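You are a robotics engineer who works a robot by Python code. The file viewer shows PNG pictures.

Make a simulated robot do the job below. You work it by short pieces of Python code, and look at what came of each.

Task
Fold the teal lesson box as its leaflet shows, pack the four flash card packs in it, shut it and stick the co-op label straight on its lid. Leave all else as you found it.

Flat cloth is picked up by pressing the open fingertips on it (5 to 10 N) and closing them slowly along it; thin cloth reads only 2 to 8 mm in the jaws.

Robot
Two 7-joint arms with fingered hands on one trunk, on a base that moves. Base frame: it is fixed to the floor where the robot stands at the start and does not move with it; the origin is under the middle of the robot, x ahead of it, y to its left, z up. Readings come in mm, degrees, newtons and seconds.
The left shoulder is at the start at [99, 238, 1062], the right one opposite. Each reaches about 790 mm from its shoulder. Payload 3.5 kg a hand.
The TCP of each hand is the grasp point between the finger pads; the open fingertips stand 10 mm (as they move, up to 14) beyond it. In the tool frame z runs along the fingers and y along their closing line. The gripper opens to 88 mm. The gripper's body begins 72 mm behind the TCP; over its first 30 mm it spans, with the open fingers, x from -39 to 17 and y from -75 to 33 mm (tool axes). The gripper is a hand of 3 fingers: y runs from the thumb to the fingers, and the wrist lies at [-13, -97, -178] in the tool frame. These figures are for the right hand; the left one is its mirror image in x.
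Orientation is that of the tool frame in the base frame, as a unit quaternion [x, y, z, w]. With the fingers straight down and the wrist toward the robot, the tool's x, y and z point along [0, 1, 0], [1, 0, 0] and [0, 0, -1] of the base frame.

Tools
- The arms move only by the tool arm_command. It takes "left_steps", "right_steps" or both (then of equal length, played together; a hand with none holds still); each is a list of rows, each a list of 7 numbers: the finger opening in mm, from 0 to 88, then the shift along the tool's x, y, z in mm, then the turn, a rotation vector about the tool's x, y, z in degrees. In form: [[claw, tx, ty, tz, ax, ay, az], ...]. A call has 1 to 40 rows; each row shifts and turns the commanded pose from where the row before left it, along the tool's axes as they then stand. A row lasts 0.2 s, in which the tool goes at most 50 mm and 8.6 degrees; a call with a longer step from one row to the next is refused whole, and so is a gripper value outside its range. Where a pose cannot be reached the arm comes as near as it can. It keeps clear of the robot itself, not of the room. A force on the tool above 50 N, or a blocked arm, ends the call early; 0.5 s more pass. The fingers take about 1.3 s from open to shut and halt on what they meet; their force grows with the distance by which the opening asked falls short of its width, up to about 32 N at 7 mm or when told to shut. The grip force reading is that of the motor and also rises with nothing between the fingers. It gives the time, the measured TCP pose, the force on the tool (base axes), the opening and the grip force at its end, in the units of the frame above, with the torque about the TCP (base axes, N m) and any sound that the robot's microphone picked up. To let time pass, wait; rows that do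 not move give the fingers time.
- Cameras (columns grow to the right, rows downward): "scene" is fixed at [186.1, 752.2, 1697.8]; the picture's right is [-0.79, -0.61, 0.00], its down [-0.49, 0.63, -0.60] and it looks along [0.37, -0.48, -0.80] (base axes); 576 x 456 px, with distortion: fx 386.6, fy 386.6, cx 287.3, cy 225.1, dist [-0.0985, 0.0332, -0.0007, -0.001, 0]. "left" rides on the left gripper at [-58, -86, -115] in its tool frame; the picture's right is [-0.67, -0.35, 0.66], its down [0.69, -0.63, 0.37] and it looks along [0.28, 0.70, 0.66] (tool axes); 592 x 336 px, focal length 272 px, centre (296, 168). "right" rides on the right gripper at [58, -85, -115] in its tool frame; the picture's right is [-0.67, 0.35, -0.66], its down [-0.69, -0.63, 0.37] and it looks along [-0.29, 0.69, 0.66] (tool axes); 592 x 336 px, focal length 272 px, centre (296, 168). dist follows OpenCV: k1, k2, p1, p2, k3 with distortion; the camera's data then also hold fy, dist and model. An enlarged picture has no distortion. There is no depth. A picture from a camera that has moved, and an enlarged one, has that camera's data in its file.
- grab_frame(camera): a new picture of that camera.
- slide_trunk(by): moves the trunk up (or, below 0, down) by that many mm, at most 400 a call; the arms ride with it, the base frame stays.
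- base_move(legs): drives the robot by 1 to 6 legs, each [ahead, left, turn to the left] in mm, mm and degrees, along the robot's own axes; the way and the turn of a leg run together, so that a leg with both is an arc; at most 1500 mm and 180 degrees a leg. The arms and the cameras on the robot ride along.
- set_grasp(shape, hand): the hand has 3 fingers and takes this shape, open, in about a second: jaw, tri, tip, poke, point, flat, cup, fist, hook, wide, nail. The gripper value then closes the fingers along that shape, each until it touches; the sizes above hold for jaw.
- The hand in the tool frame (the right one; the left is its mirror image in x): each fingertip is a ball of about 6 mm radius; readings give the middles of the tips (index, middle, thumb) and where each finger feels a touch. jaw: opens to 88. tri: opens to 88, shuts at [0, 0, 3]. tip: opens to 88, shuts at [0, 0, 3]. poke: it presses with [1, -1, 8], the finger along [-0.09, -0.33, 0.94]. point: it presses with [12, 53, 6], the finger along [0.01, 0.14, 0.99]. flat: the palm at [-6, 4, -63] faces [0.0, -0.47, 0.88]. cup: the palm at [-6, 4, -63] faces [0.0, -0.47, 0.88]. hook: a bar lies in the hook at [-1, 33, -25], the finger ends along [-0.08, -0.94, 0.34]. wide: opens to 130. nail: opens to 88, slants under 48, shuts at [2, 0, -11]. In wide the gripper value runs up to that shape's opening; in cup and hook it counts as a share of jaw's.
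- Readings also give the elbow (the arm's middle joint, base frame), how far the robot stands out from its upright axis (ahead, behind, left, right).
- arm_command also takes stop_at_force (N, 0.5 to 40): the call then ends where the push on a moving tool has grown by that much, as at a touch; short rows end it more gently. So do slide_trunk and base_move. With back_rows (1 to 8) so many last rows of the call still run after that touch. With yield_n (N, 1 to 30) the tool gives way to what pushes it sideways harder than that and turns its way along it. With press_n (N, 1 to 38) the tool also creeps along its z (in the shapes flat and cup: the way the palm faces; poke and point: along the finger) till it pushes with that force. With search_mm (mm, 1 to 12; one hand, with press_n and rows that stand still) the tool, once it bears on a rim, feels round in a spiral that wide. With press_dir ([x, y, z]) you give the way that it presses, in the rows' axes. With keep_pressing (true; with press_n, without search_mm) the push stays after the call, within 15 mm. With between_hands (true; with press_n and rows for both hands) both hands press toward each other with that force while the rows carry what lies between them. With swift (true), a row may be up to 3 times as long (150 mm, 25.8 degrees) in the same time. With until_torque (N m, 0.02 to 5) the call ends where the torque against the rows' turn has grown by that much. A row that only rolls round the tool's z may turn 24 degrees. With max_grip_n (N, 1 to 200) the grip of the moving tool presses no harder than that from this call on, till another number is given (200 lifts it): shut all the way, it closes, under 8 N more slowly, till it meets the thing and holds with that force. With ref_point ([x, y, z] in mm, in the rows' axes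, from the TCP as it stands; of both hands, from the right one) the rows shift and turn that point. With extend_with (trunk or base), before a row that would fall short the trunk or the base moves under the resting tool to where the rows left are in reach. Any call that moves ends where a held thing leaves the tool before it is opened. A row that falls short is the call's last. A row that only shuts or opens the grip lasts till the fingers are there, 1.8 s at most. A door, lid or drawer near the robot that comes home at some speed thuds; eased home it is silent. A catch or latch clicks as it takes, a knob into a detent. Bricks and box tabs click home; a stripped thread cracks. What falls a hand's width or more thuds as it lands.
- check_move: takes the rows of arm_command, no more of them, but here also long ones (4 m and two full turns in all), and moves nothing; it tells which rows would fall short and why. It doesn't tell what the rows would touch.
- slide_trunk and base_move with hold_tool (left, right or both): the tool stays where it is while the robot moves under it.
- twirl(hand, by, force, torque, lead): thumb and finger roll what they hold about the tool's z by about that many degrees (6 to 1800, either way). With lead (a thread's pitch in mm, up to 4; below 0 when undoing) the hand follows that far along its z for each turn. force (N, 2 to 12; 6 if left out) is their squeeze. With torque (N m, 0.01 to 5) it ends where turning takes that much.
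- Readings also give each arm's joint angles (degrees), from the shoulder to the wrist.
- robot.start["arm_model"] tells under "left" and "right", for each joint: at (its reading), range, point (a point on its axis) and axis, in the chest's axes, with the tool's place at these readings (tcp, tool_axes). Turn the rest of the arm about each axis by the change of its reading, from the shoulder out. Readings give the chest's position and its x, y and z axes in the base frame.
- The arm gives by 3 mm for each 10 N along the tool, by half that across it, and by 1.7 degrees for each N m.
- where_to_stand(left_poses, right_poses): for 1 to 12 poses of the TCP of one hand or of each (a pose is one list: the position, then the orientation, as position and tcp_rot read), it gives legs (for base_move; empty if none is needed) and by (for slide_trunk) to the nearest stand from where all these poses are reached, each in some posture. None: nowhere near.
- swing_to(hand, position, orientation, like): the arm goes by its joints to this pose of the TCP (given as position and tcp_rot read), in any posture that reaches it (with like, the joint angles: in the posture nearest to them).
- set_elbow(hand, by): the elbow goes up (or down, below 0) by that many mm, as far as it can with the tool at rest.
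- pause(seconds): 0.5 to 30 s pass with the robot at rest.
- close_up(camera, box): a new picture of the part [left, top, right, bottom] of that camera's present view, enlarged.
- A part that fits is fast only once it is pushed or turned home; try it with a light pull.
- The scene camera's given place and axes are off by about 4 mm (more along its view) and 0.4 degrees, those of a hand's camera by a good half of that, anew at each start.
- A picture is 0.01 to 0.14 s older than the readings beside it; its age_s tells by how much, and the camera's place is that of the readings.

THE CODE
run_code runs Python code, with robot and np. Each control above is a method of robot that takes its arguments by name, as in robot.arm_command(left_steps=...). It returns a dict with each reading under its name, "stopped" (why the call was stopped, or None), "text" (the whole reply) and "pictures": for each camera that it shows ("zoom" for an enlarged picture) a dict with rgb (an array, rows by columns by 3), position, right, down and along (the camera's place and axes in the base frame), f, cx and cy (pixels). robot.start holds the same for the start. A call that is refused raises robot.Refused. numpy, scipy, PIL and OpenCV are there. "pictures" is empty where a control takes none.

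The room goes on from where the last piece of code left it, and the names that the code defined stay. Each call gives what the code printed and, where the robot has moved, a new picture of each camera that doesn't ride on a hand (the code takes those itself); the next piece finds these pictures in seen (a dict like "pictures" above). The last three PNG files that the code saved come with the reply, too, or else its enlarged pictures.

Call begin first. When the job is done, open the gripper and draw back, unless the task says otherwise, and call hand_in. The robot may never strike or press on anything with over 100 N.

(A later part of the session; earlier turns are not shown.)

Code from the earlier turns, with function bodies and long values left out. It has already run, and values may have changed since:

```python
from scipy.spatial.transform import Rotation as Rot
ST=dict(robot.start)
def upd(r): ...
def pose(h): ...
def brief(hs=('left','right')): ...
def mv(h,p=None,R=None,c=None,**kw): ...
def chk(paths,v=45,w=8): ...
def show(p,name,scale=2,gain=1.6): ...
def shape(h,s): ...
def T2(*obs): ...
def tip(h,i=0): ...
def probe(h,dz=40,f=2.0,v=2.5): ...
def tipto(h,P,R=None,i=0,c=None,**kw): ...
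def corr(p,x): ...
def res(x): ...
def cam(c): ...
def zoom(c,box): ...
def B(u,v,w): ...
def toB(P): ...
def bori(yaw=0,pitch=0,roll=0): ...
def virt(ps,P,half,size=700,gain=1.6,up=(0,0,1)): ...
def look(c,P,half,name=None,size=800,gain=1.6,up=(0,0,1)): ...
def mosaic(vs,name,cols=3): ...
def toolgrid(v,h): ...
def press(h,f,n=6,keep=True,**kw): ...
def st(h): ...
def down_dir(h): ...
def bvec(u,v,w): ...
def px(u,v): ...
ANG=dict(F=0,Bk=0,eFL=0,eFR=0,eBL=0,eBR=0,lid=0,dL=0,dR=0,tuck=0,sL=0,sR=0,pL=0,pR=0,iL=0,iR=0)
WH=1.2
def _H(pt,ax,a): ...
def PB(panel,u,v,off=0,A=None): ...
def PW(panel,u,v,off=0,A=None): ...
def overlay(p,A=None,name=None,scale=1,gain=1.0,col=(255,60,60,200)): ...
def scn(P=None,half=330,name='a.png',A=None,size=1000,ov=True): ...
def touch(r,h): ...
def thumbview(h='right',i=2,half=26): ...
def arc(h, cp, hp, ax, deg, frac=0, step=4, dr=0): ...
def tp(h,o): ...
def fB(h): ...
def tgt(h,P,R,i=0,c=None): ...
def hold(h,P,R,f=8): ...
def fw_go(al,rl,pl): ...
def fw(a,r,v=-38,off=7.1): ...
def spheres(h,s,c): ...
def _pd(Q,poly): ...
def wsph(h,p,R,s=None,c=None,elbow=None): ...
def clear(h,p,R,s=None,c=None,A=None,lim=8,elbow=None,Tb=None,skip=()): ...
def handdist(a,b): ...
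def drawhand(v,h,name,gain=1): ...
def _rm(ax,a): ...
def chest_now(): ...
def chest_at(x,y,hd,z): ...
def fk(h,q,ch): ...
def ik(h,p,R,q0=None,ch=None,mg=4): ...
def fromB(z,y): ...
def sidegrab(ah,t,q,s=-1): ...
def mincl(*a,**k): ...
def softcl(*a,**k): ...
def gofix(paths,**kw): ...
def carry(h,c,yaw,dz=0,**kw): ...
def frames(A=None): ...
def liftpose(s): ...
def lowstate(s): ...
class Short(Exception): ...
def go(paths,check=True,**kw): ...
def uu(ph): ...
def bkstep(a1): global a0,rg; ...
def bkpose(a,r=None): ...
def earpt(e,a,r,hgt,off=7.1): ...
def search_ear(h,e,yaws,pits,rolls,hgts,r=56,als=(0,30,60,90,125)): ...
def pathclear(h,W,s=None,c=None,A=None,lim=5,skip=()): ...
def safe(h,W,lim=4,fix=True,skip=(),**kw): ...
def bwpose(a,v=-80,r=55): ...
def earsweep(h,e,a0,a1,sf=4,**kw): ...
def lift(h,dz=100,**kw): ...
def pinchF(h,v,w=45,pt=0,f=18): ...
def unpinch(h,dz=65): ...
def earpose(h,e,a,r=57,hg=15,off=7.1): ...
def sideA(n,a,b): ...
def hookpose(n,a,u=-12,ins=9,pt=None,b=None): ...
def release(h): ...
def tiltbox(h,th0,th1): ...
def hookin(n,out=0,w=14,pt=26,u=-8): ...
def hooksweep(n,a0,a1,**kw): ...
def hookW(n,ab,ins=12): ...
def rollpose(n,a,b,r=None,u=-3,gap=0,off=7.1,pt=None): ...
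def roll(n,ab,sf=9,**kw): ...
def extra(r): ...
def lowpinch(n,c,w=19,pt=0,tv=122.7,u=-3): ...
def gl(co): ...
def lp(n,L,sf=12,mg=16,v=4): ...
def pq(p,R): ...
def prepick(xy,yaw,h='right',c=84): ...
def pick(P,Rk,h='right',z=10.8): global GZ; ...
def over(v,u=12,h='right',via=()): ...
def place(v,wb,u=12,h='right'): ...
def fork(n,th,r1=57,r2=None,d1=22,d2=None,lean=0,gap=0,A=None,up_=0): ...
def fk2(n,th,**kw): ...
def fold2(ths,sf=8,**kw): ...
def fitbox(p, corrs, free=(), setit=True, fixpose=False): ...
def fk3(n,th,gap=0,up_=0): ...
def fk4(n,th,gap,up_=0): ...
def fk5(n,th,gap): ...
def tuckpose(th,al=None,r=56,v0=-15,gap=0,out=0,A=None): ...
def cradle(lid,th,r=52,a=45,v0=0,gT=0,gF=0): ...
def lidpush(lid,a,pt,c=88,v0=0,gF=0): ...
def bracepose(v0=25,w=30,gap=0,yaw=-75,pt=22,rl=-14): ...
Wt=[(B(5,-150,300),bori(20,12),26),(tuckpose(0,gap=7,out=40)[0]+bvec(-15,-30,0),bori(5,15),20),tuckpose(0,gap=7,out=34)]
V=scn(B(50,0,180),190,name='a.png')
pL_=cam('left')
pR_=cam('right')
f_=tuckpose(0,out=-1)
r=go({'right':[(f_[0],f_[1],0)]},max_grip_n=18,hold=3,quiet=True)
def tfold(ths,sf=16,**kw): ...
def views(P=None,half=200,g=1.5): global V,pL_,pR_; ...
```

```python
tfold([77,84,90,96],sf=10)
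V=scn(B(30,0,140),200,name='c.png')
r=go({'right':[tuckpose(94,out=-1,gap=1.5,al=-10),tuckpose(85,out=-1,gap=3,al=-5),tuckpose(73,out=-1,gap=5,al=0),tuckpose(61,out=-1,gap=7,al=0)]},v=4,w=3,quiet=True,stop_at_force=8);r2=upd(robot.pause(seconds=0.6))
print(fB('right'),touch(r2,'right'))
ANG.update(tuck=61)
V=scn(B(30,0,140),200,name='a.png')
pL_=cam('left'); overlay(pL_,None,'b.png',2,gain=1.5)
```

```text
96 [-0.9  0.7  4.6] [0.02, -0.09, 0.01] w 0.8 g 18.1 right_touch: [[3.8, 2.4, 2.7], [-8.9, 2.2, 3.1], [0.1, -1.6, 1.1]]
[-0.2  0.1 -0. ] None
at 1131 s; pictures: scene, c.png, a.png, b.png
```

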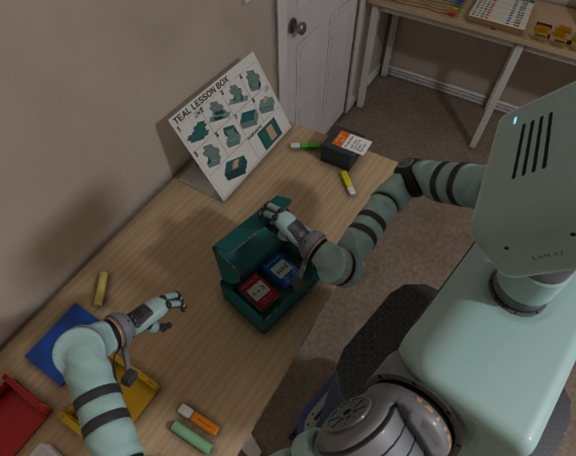

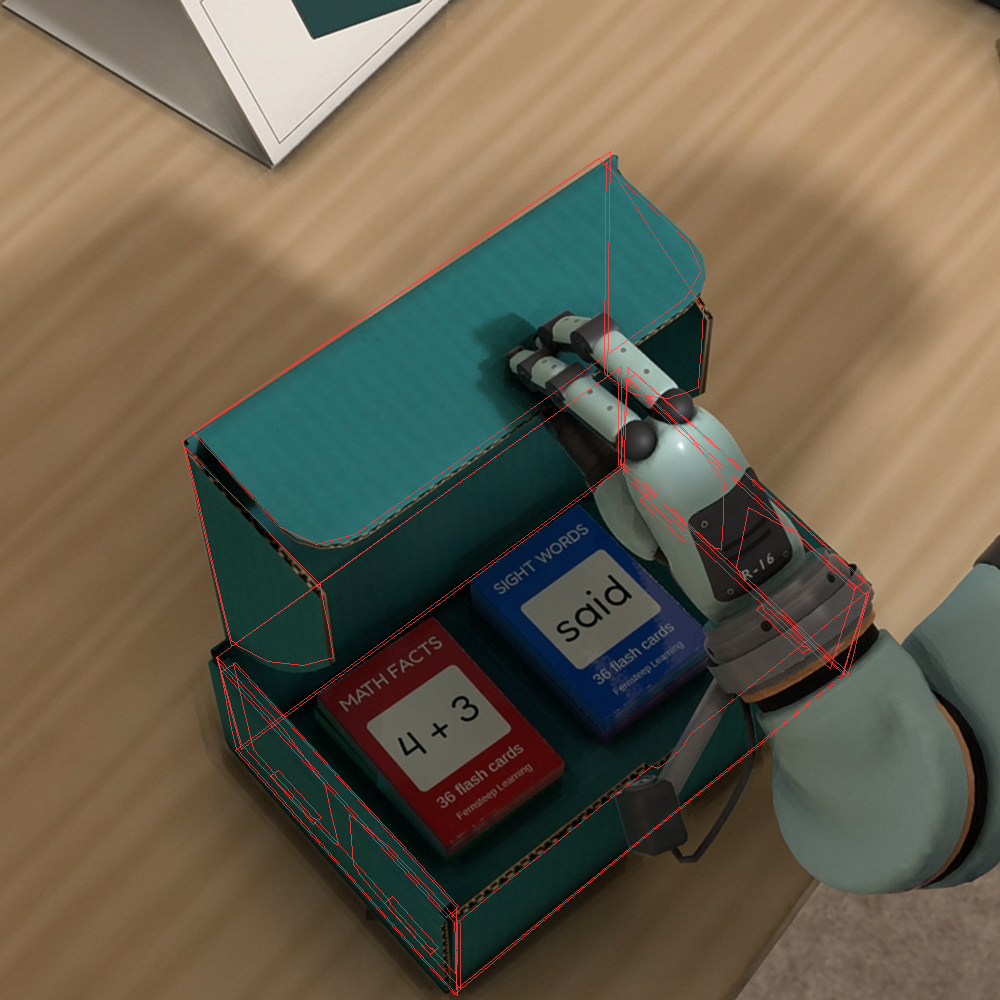

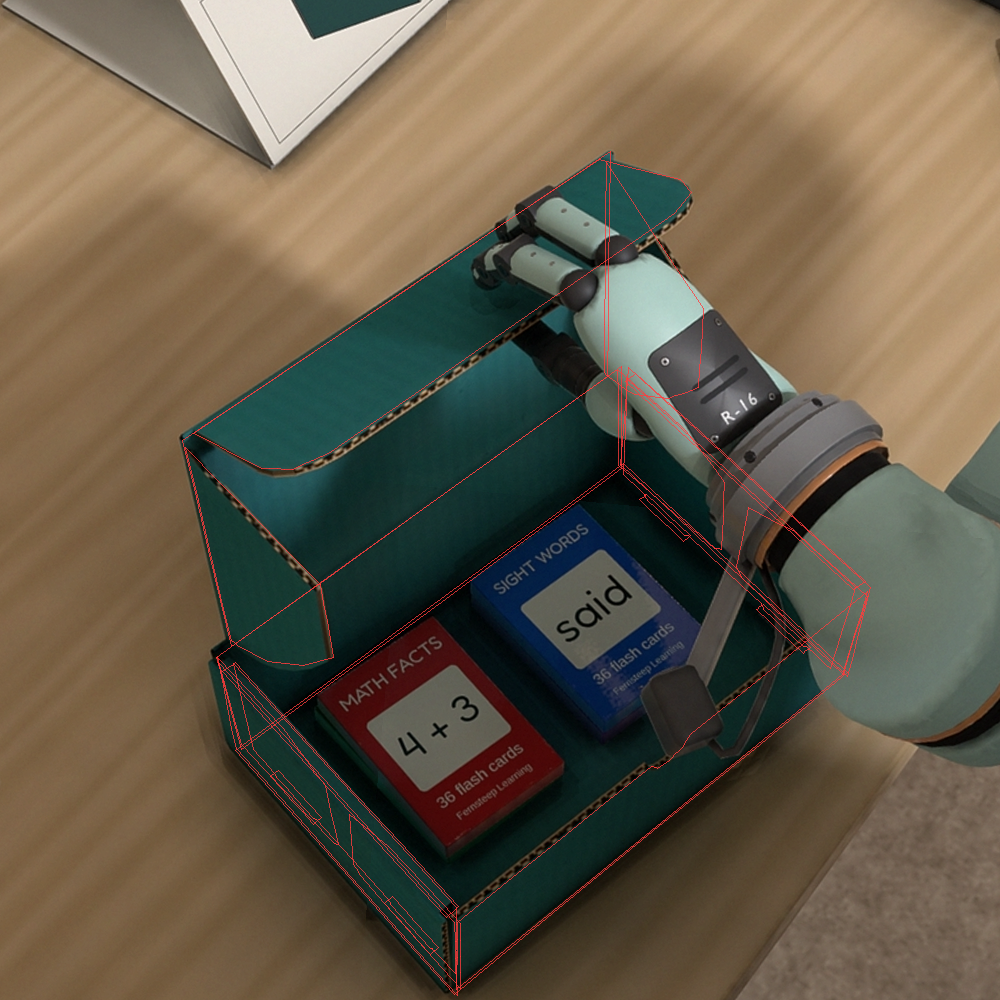

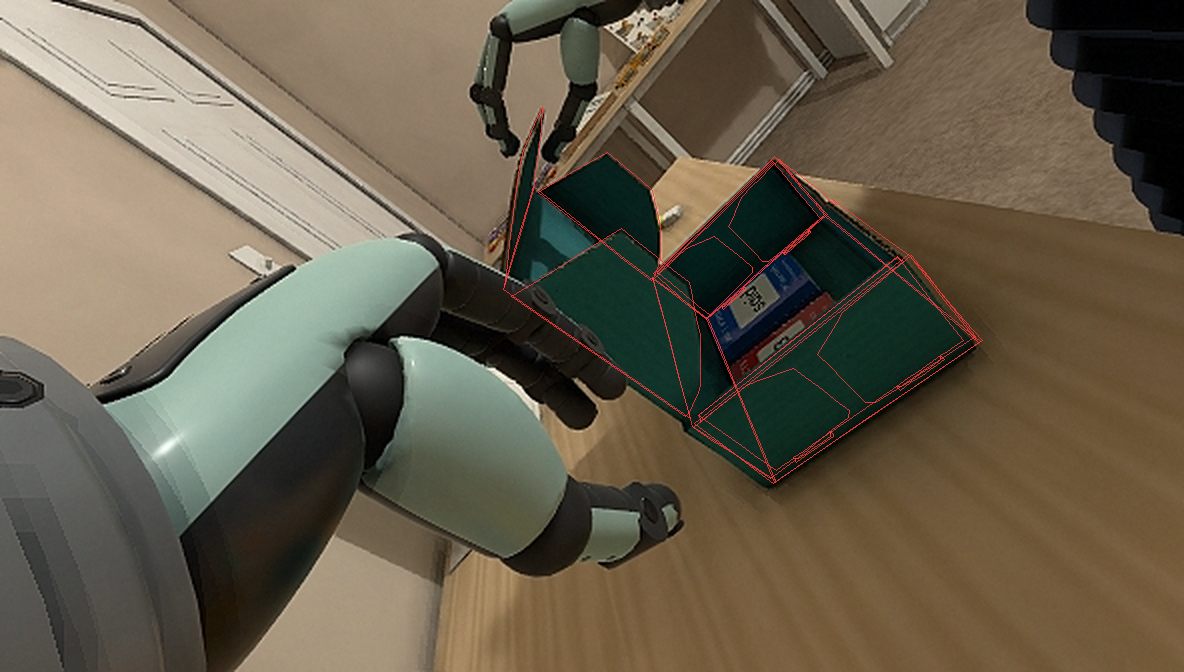

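```python
def lp_(l,gF=0): return lidpush(l,np.interp(l,[0,45],[22,45]),np.interp(l,[0,20,45],[-30,-24,-12]),gF=gF)
for l_ in (1,10,20,30,40,46):
    f_=lp_(l_);print(l_,toB(f_[0]),clear('right',f_[0],f_[1],'jaw',88,{'lid':l_},lim=8))
f0=lp_(1,gF=7)
Wc=[tuckpose(61,out=36,gap=7,al=0),(B(-10,-15,305),bori(0,35),60),(f0[0]+bvec(8,0,85),bori(0,-10),88),(f0[0]+bvec(14,0,40),f0[1],88),f0]
print(pathclear('right',Wc[:2],c=15,lim=3))
print(chk({'right':Wc+[lp_(l) for l in (10,20,30,45)]+[cradle(52,72),cradle(60,88),cradle(66,100),cradle(70,100)]})[:400])
go({'right':Wc[:1]},v=8,stop_at_force=3)
safe('right',Wc[1:2]); mv('right',c=88,quiet=True); print(pathclear('right',Wc[2:],lim=5))
```

```text
1 [ 51.   -0.  227.1] [(-0.3, 'idxT', 'lid'), (-0.1, 'midT', 'lid'), (0.8, 'thbM', 'tuck'), (1.8, 'idxD', 'lid'), (2.8, 'thbD', 'tuck'), (4.0, 'idxM', 'lid'), (4.4, 'midD', 'lid'), (5.3, 'idxM', 'tuck'), (7.9, 'idxD', 'tuck')]
10 [ 31.   -0.  221.1] [(-1.1, 'thbD', 'tuck'), (-1.1, 'thbM', 'tuck'), (-0.2, 'idxT', 'lid'), (-0.1, 'midT', 'lid'), (2.6, 'idxD', 'lid'), (4.8, 'midD', 'lid'), (5.3, 'idxM', 'lid')]
20 [ 10.7  -0.  211.2] [(-3.2, 'thbD', 'tuck'), (-0.5, 'thbT', 'tuck'), (-0.1, 'midT', 'lid'), (-0.0, 'idxT', 'lid'), (2.4, 'thbM', 'tuck'), (3.3, 'idxD', 'lid'), (5.3, 'midD', 'lid'), (6.7, 'idxM', 'lid')]
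30 [ -7.7   0.  196.9] [(-6.8, 'thbT', 'tuck'), (-0.1, 'midT', 'lid'), (0.0, 'thbD', 'tuck'), (0.1, 'idxT', 'lid'), (3.9, 'idxD', 'lid'), (5.5, 'midD', 'lid'), (6.2, 'thbM', 'tuck'), (7.7, 'idxM', 'lid')]
40 [-22.8  -0.  180.2] [(-3.1, 'thbT', 'tuck'), (-0.2, 'midT', 'lid'), (0.2, 'idxT', 'lid'), (3.8, 'thbD', 'tuck'), (4.4, 'idxD', 'lid'), (5.7, 'midD', 'lid')]
46 [-30.5  -0.  170.1] [(-0.2, 'midT', 'lid'), (0.2, 'idxT', 'lid'), (0.4, 'thbT', 'tuck'), (4.7, 'idxD', 'lid'), (5.9, 'midD', 'lid'), (7.0, 'thbD', 'tuck')]
[]
every row is in reach
right fingertips at the last pose, as now bent (base frame): [[483.0, 395.0, 872.0], [481.0, 381.0, 872.0], [459.0, 392.0, 859.0]]
right [ 516.4  370.7 1032.7] y [0.52, -0.05, 0.85] z [0.85, -0.08, -0.53] F [-0.8, 0.3, 0.4] w 16.3 g 0.1 J [52, 26, -81, 121, -1, -128, 131] E [324, 88, 1047]
right [ 500.5  373.9 1066. ] y [0.82, -0.08, 0.57] z [0.57, -0.06, -0.82] F [0.1, -0.6, 0.8] w 57.7 g 0.1 J [47, 18, -56, 130, 30, -138, 114] E [315, 127, 1016]
[(-4.4, 'thbD', 'tuck'), (-4.4, 'thbM', 'tuck'), (1.5, 'thbT', 'tuck')]
at 1140 s; pictures: scene
```

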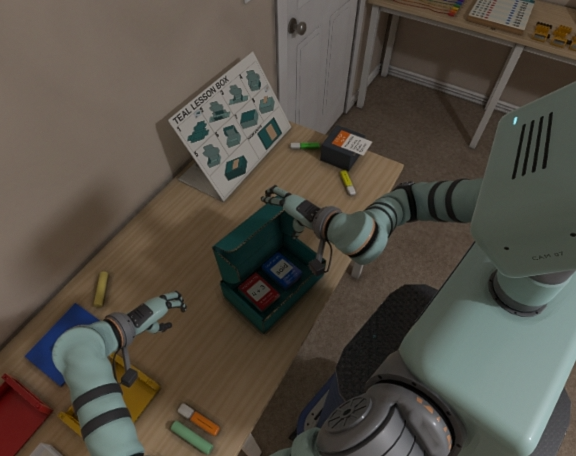

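```python
def lp_(l,gF=0): return lidpush(l,np.interp(l,[0,36,50],[17,18,40]),np.interp(l,[0,36,50],[-22,-16,-8]),gF=gF)
for l_ in (1,10,20,30,36,40,45,50):
    f_=lp_(l_);print(l_,toB(f_[0]),clear('right',f_[0],f_[1],'jaw',88,{'lid':l_},lim=6))
f0=lp_(1,gF=3)
Wc=[(f0[0]+bvec(0,0,75),bori(0,-8),88),(f0[0]+bvec(1,0,32),f0[1],88),f0]
print(pathclear('right',Wc,lim=6))
print(chk({'right':Wc+[lp_(l) for l in (10,20,30,45)]+[cradle(52,72),cradle(60,88),cradle(66,100),cradle(70,100)]})[:200])
```

```text
1 [ 48.   -0.  226.5] [(-0.4, 'idxT', 'lid'), (-0.1, 'midT', 'lid'), (0.9, 'idxD', 'lid'), (2.2, 'idxM', 'lid'), (2.3, 'idxM', 'tuck'), (3.2, 'idxD', 'tuck'), (3.5, 'thbM', 'tuck'), (3.8, 'midD', 'lid')]
10 [ 27.3   0.  225.7] [(-0.3, 'idxT', 'lid'), (-0.1, 'midT', 'lid'), (1.8, 'idxD', 'lid'), (3.9, 'idxM', 'lid'), (4.4, 'midD', 'lid'), (4.7, 'idxM', 'tuck'), (4.9, 'idxD', 'tuck'), (4.9, 'thbD', 'tuck'), (4.9, 'thbM', 'tuck')]
20 [  4.7  -0.  221. ] [(-0.1, 'idxT', 'lid'), (-0.1, 'midT', 'lid'), (2.8, 'idxD', 'lid'), (4.9, 'midD', 'lid'), (5.6, 'idxM', 'lid')]
30 [-16.9  -0.  212.6] [(-0.1, 'midT', 'lid'), (0.0, 'idxT', 'lid'), (3.7, 'idxD', 'lid'), (5.4, 'midD', 'lid')]
36 [-29.1   0.  205.8] [(-0.1, 'midT', 'lid'), (0.1, 'idxT', 'lid'), (4.2, 'idxD', 'lid'), (5.6, 'midD', 'lid')]
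40 [-33.7  -0.  194.3] [(-0.2, 'midT', 'lid'), (0.2, 'idxT', 'lid'), (4.3, 'idxD', 'lid'), (5.7, 'midD', 'lid')]
45 [-37.8  -0.  179.9] [(-0.2, 'midT', 'lid'), (0.2, 'idxT', 'lid'), (4.5, 'idxD', 'lid'), (5.8, 'midD', 'lid')]
50 [-40.3   0.  165.6] [(-0.2, 'midT', 'lid'), (0.2, 'idxT', 'lid'), (4.7, 'idxD', 'lid'), (4.8, 'thbT', 'tuck'), (5.9, 'midD', 'lid')]
[(1.4, 'thbM', 'tuck'), (3.1, 'idxT', 'lid'), (3.4, 'midT', 'lid'), (4.0, 'midT', 'tuck'), (4.2, 'idxT', 'tuck'), (4.5, 'idxD', 'lid')]
every row is in reach
right fingertips at the last pose, as now bent (base frame): [[514.0, 393.0, 892.0], [514.0, 379.0, 892.0], [427.0, 395.0, 843.0]]
at 1140 s; pictures: scene
```

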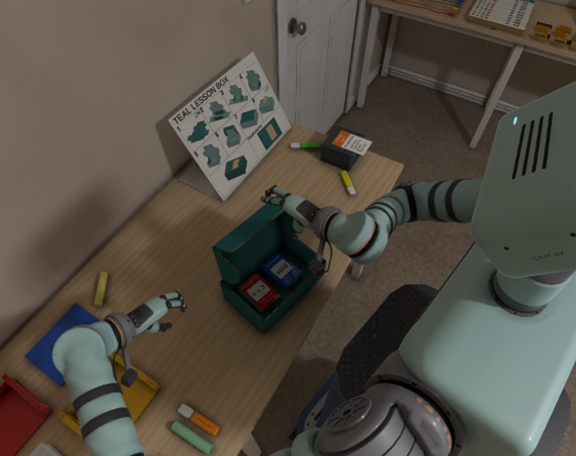

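```python
gofix({'right':Wc[:1]})
r=go({'right':Wc[1:]},v=8,stop_at_force=3); assert not r['stopped']
def close_(W,lid,tuck=None,sf=6,v=4,h='right'):
    r=go({h:W},v=v,w=3,quiet=True,stop_at_force=sf);r2=upd(robot.pause(seconds=0.8));extra(r2)
    print(lid,tuck,'R',fB('right'),'L',fB('left'),'w',ST[h+'_gripper_width'],touch(r2,'right'),touch(r2,'left'))
    if r['stopped']: raise Short('force stop')
    ANG.update(lid=lid)
    if tuck is not None: ANG.update(tuck=tuck)
close_([lp_(l) for l in (3,8,14,20,25)],25)
views(B(10,0,120))
```

```text
right [ 560.6  383.6 1061.4] y [0.99, -0.09, -0.13] z [-0.13, 0.01, -0.99] F [-0.6, -0.2, -0.2] w 82.2 g 0.0 J [53, -13, -11, 98, 62, -164, 99] E [322, 274, 1040]
Traceback (most recent call last):
  File "code165", line 2, in <module>
    r=go({'right':Wc[1:]},v=8,stop_at_force=3); assert not r['stopped']
  File "code54", line 7, in go
    if 'every row is in reach' not in t: raise Short(t.split('\n')[0])
                                         ^^^^^^^^^^^^^^^^^^^^^^^^^^^^^
Short: right hand would fall short: row 1, 2 (row 1: the arm would meet the robot's body; short by 17.0 mm and 6.0 degrees; another posture of the arm reaches the last pose; with extend_with the robot looks for a place from which the rows are in reach)
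at 1142 s; pictures: scene
```

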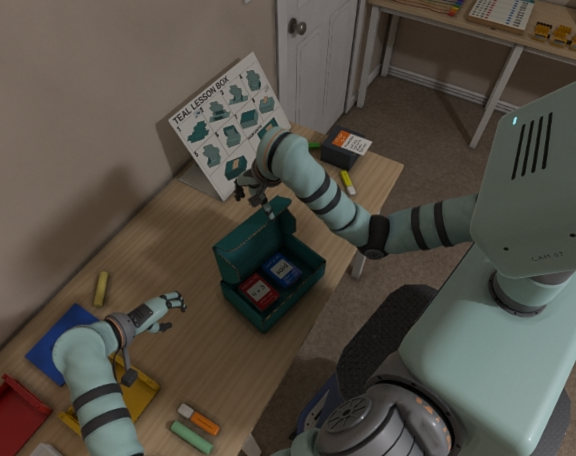

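```python
r=upd(robot.set_elbow(hand='right',by=150)); print(r['stopped']); brief(('right',))
print(chk({'right':Wc[1:]+[lp_(l) for l in (10,20,30,45)]+[cradle(52,72),cradle(60,88),cradle(66,100),cradle(70,100)]})[:200])
```

```text
None
right [ 562.2  383.  1060.5] y [0.99, -0.09, -0.13] z [-0.13, 0.01, -0.99] F [1.2, 1.0, -0.2] w 82.2 g 0.1 J [53, -13, -11, 98, 62, -164, 98] E [323, 276, 1038]
right hand would fall short: row 1, 2 (row 1: the arm would meet the robot's body; short by 17.0 mm and 6.0 degrees; another posture of the arm reaches the last pose; with extend_with the robot looks
at 1142 s; pictures: scene
```

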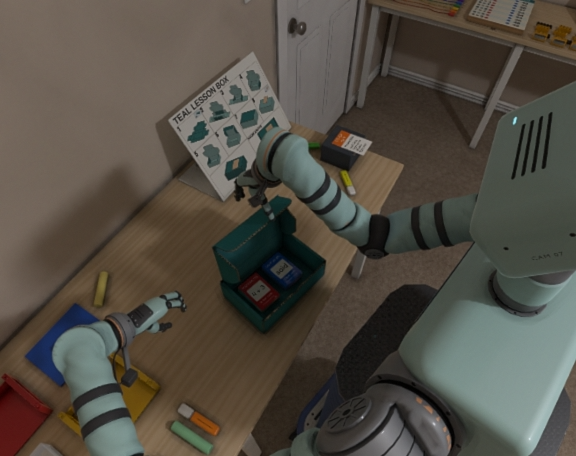

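```python
pa,Ra=pose('right');pt_=pa+[0,0,25]
q1,e,E=ik('right',pt_,Ra,q0=[75,35,-55,100,100,-115,115]);print(q1.round(),e,E)
qa=np.array(ST['right_joint angles']);ch=chest_now()
for t in np.linspace(0,1,6):
    a_,b_,E=fk('right',qa+(q1-qa)*t,ch);print(toB(a_),E.round(),clear('right',a_,Rot.from_matrix(b_),lim=25)[:2])
print(robot.set_elbow(hand='right',by=60)['text'][:300])
```

```text
[  84.   31.  -58.   98.   98. -121.  118.] 0.0021798615922853835 [ 399.   111.3 1212.6]
[ 48.8   0.4 303.5] [ 321.  277. 1039.] []
[ 54.1  28.  331.3] [ 350.  243. 1063.] []
[ 51.9  44.5 342.7] [ 374.  210. 1094.] []
[ 48.9  45.5 341.1] [ 390.  177. 1130.] []
[ 48.7  29.9 333. ] [ 399.  144. 1170.] []
[ 52.   -0.3 325.2] [ 399.  111. 1213.] []
time_s: 1142.8
left_position: [564.0, 646.1, 961.7]
left_tcp_rot: [0.981, -0.001, 0.001, 0.192]
left_force: [-0.7, 0.2, 0.9]
left_moment: [-0.01, -0.01, -0.03]
left_gripper_width: 29.2
left_grasp_force: 0.1
left_shape: jaw
left_fingertips: [[-4.7, 20.6, 4.3], [9.6, 21.5, 3.3], [-0.4, -22.1, 2.8]]
le
at 1143 s; pictures: scene
```

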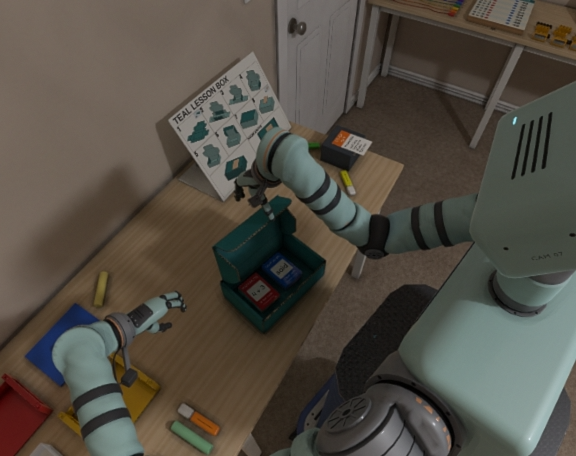

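```python
r=upd(robot.swing_to(hand='right',position=[float(x) for x in pt_],orientation=[float(x) for x in Ra.as_quat()],like=[float(x) for x in q1])); print(r['stopped']); brief(('right',))
print(chk({'right':Wc+[lp_(l) for l in (10,20,30,45)]+[cradle(52,72),cradle(60,88),cradle(66,100),cradle(70,100)]})[:200])
```

```text
None
right [ 561.9  383.1 1084.5] y [0.99, -0.09, -0.13] z [-0.13, 0.01, -0.99] F [0.1, -0.4, 0.2] w 82.2 g 0.0 J [84, 31, -58, 99, 98, -122, 120] E [397, 110, 1213]
every row is in reach
right fingertips at the last pose, as now bent (base frame): [[513.0, 393.0, 893.0], [513.0, 379.0, 893.0], [426.0, 396.0, 845.0]]
at 1144 s; pictures: scene
```

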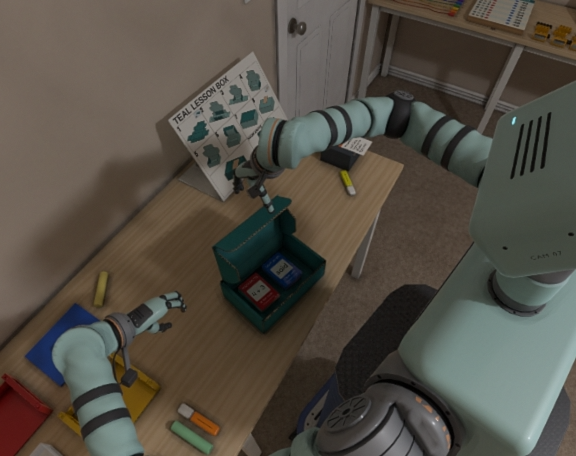

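```python
def close_(W,lid,tuck=None,sf=6,v=4,h='right'):
    r=go({h:W},v=v,w=3,quiet=True,stop_at_force=sf);r2=upd(robot.pause(seconds=0.8));extra(r2)
    print(lid,tuck,'R',fB('right'),'L',fB('left'),'w',ST[h+'_gripper_width'],touch(r2,'right'),touch(r2,'left'))
    if r['stopped']: raise Short('force stop')
    ANG.update(lid=lid)
    if tuck is not None: ANG.update(tuck=tuck)
gofix({'right':[(f0[0]+bvec(1,0,62),f0[1],88)]},v=12)
r=go({'right':Wc[1:]},v=8,stop_at_force=3); assert not r['stopped']
close_([lp_(l) for l in (3,8,14,20,25)],25)
views(B(10,0,120))
```

```text
right [ 563.6  382.9 1049.7] y [0.92, -0.08, -0.37] z [-0.37, 0.03, -0.93] F [0.3, 0.2, -0.6] w 82.2 g 0.1 J [82, 27, -58, 87, 107, -120, 111] E [402, 122, 1198]
right [560.6 384.1 986.8] y [0.92, -0.09, -0.38] z [-0.38, 0.04, -0.93] F [0.2, -0.2, -0.1] w 82.2 g 0.1 J [74, 25, -59, 86, 97, -115, 108] E [390, 127, 1152]
25 None R [1.1 0.  1.4] L [ 0.3 -0.3  0.2] w 81.9 right_touch: [[5.3, 44.9, 4.9], [-8.8, 44.4, 6.3], -] None
at 1153 s; pictures: scene, a.png, b.png, c.png
```

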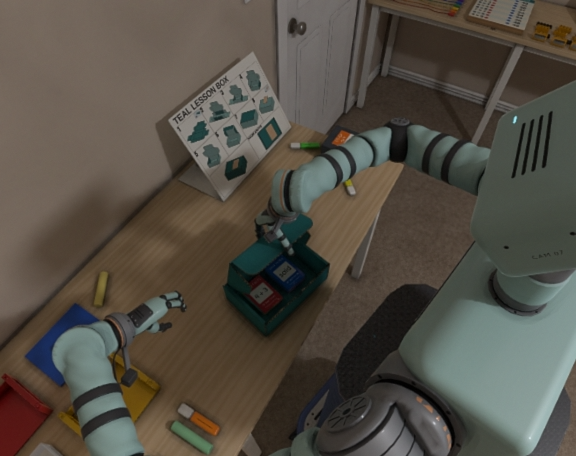

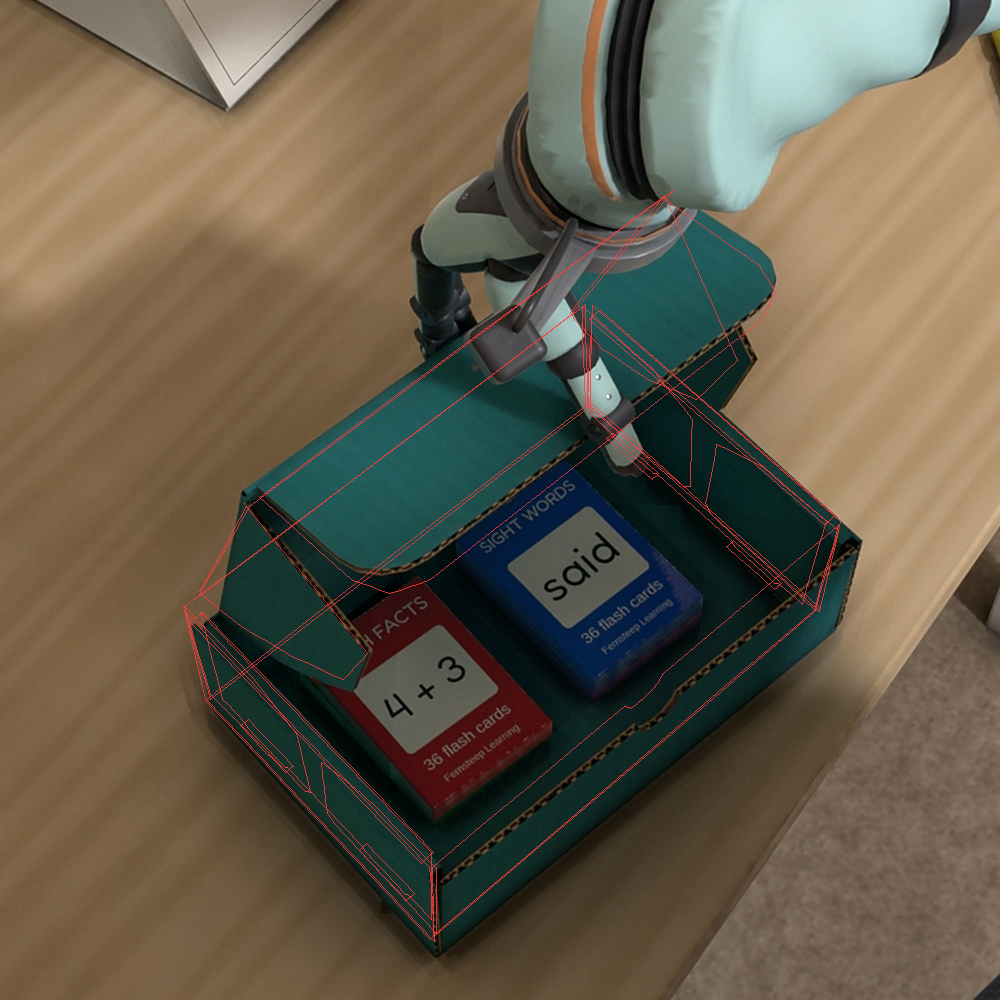

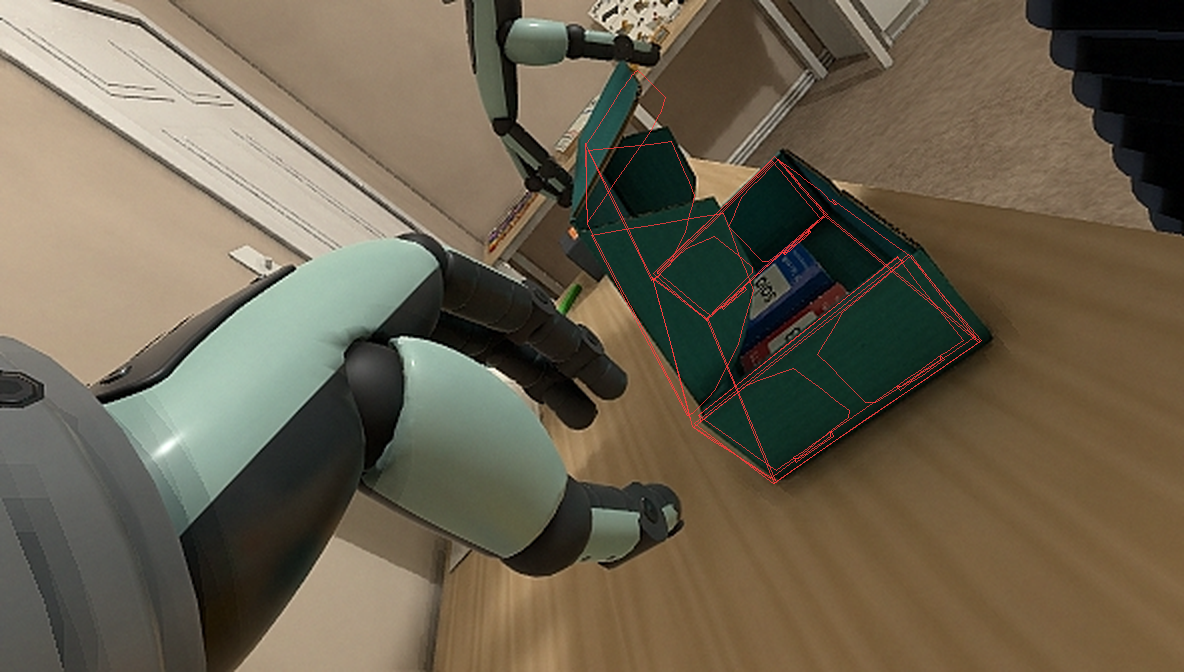

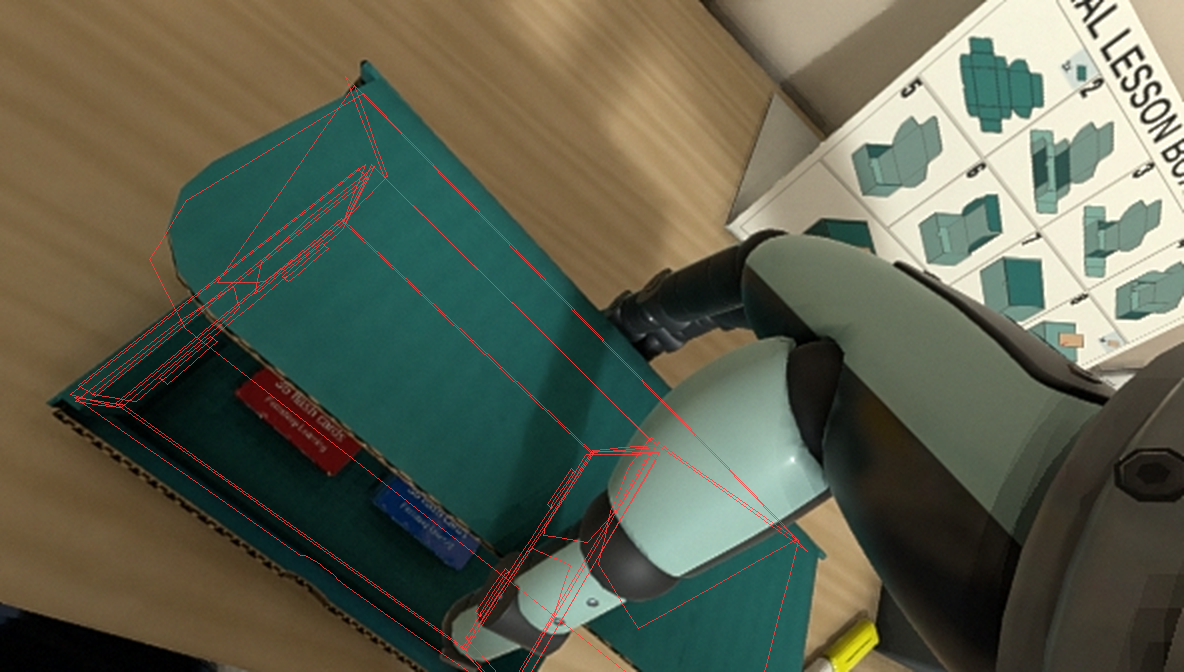

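```python
Cs=[('sL',-75.3,115.6,436,956,-1),('sR',-75.3,-115.6,836,627,-1),('sR',-75.3,-194.8,861,541,-1),('sL',75.3,194.8,191,626,-1),('F',-150.6,11,639,726,0),('F',-150.6,-11,686,688,0),('lid',296.1,105.3,243,492,0),('dR',266,-172.6,755,357,0),('dL',266,172.6,369,650,0),(pL_,'dL',266,172.6,712/2,198/2,0),(pL_,'dR',266,-172.6,668/2,127/2,0)]
fitbox(V,Cs,free=('F','lid','dL','dR'),setit=True)
def lidco(i,pan='lid',h='right'):
    q=(np.linalg.inv(frames()[pan])@np.append(toB(tip(h,i)),1))[:3];return q-[296.1,0,WH]
print([lidco(i) for i in (0,1)],lidco(2,'tuck'))
overlay(V,None,'a.png');overlay(pL_,None,'b.png',2,gain=1.5)
```

```text
pose [500.9 389.3 760.3] -6.42 {'F': 88.1, 'lid': 20.7, 'dL': 97.7, 'dR': 95.2} res [ 1.4  1.2  1.3  0.4  0.4 -1.3  1.4 -0.7  0.1  0.2 -2.6  2.3 -0.2  0.3 -0.3 -1.4 -0.3 -1.6  1.4  1.8  1.   1.5]
[array([-19.3,   5.8,  -7.2]), array([-20. ,  -7.2,  -6.7])] [82.4 -1.6  3.3]
at 1153 s; pictures: a.png, b.png
```

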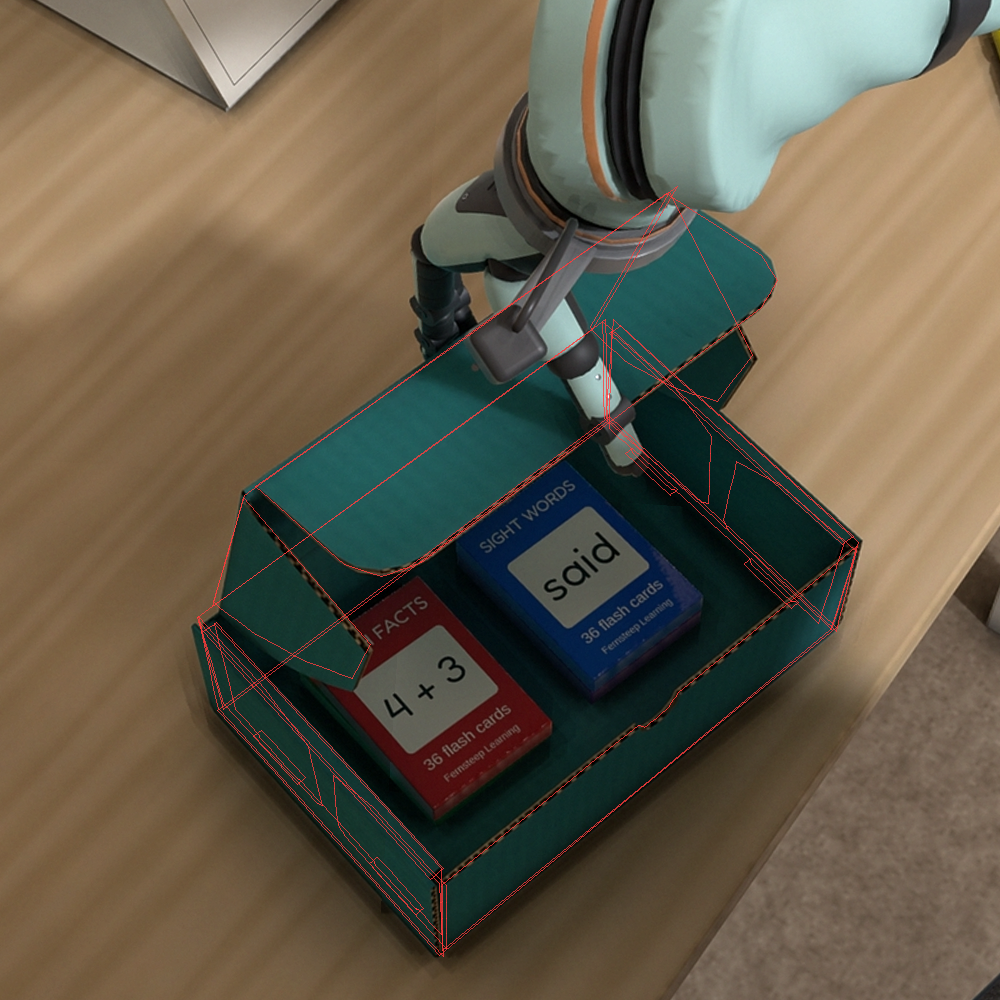

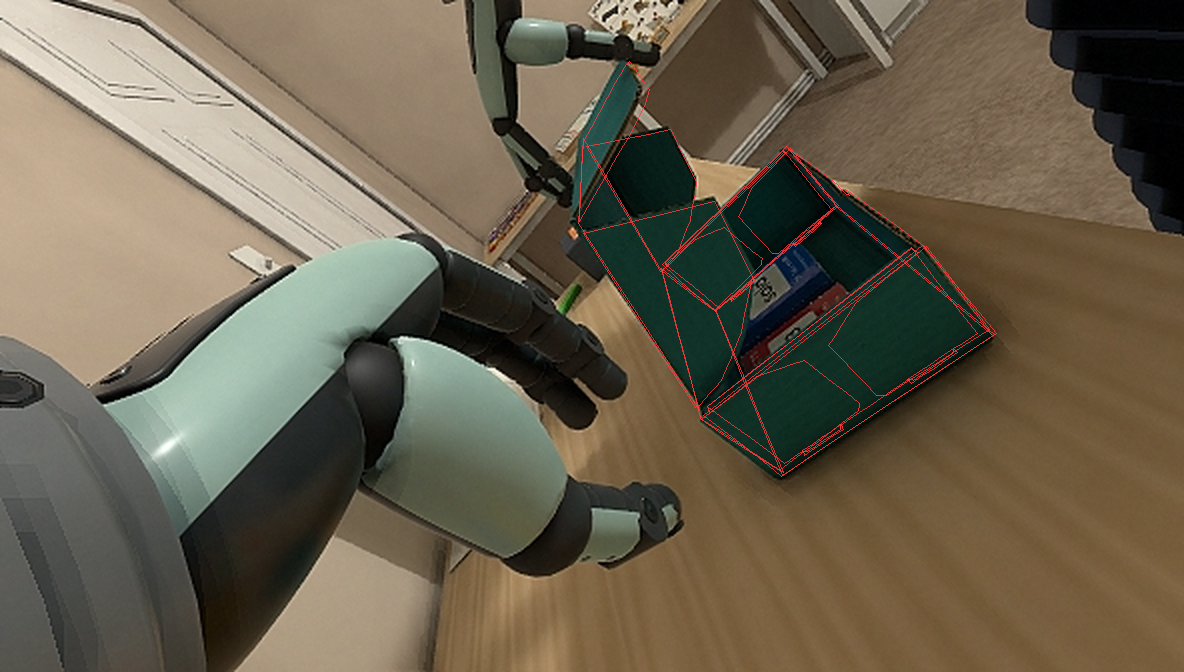

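```python
Wq=[lidpush(26,21.5,-19),lidpush(32,24,-20),lidpush(40,32,-16),lidpush(48,40,-10)]
for f_,l_ in zip(Wq,(26,32,40,48)): print(clear('right',f_[0],f_[1],'jaw',88,{'lid':l_},lim=6))
close_(Wq[:2],32); close_(Wq[2:],48)
views(B(-10,0,90),190)
```

```text
[(-0.1, 'midT', 'lid'), (-0.0, 'idxT', 'lid'), (3.4, 'idxD', 'lid'), (4.8, 'thbT', 'tuck'), (5.3, 'midD', 'lid')]
[(-0.1, 'midT', 'lid'), (0.1, 'idxT', 'lid'), (4.2, 'idxD', 'lid'), (5.6, 'midD', 'lid')]
[(-0.2, 'midT', 'lid'), (0.2, 'idxT', 'lid'), (4.5, 'idxD', 'lid'), (5.8, 'midD', 'lid')]
[(-0.2, 'midT', 'lid'), (0.2, 'idxT', 'lid'), (4.7, 'idxD', 'lid'), (4.8, 'thbT', 'tuck'), (5.9, 'midD', 'lid')]
32 None R [ 1.2 -0.1  1.5] L [ 0.1 -0.1  0.1] w 81.0 right_touch: [-, [-10.2, 47.0, 5.7], -] None
48 None R [ 1.2 -0.1  2.6] L [ 0.1  0.2 -0. ] w 79.4 right_touch: [[5.3, 45.5, 6.0], [-8.5, 48.4, 6.3], -] None
at 1162 s; pictures: scene, a.png, b.png, c.png
```

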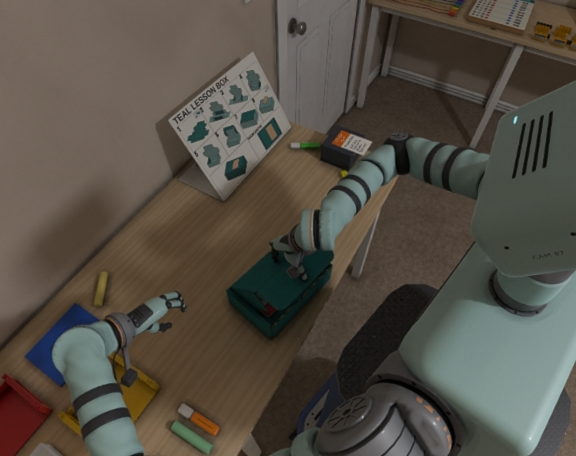

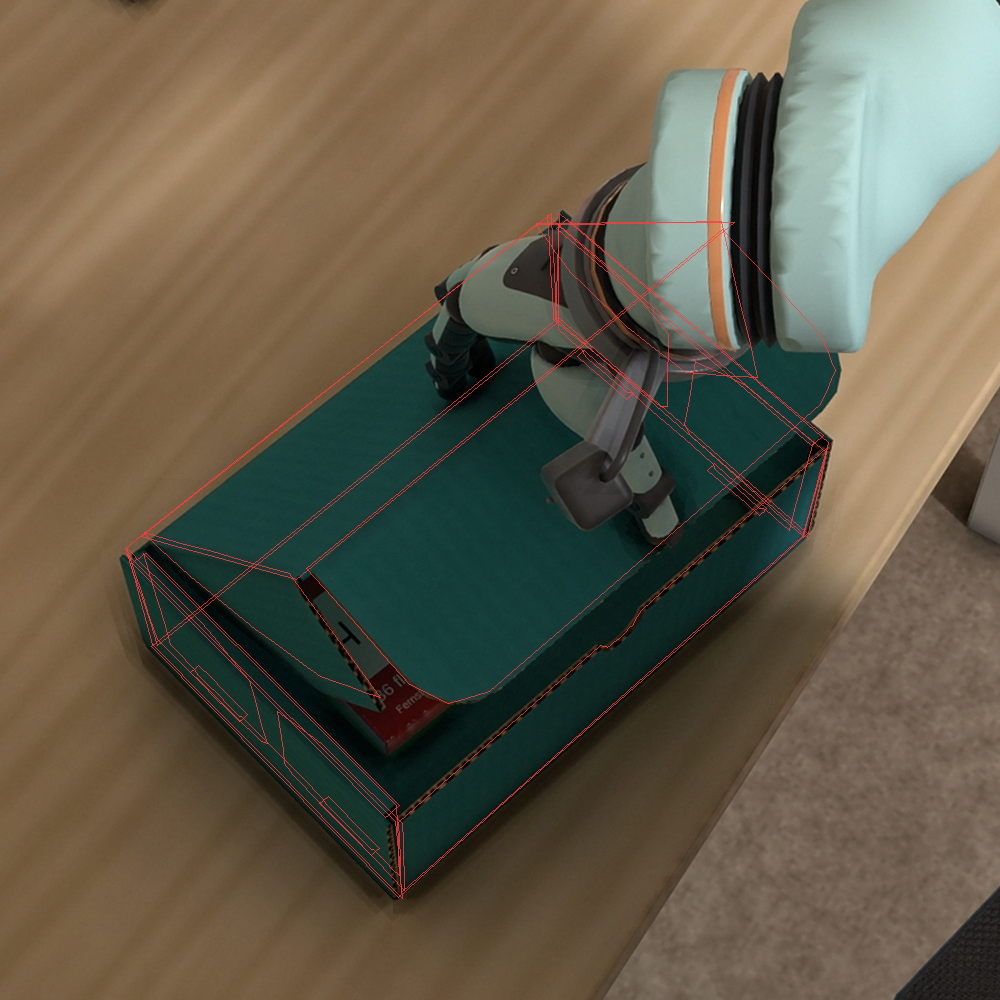

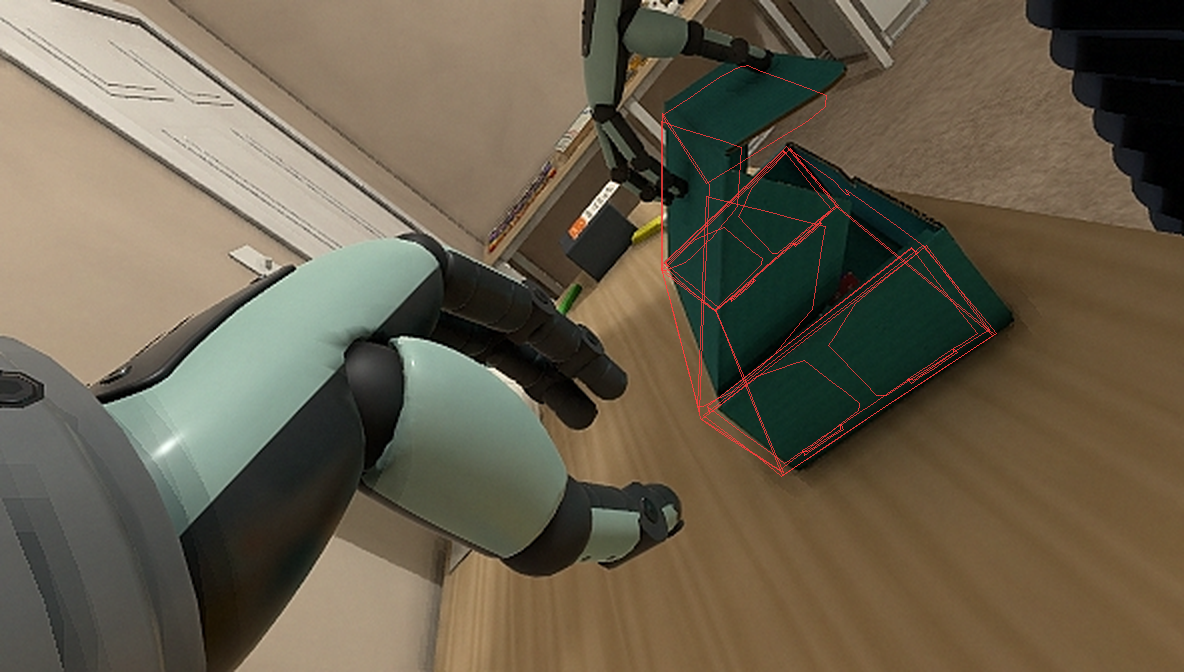

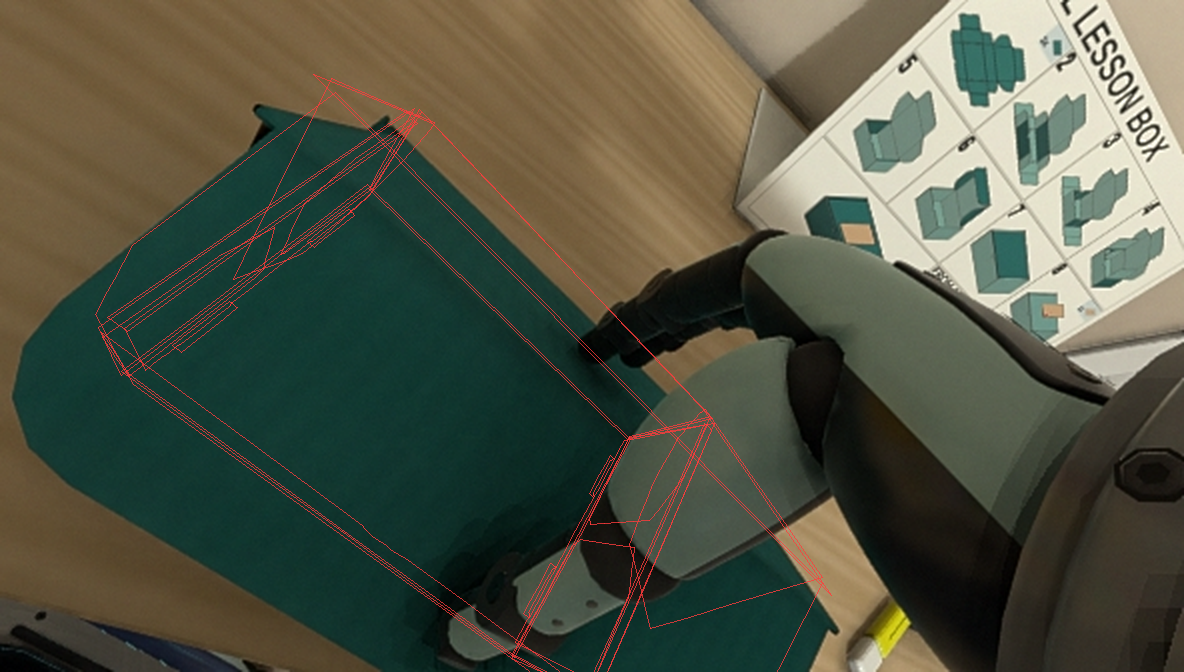

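```python
r2=upd(robot.pause(seconds=0.5));print(fB('right'),touch(r2,'right'))
views(B(-10,0,90),190)
```

```text
[-0.3 -0.7  0.5] right_touch: [-, -, [0.0, -45.8, 4.7]]
at 1168 s; pictures: scene, a.png, b.png, c.png
```

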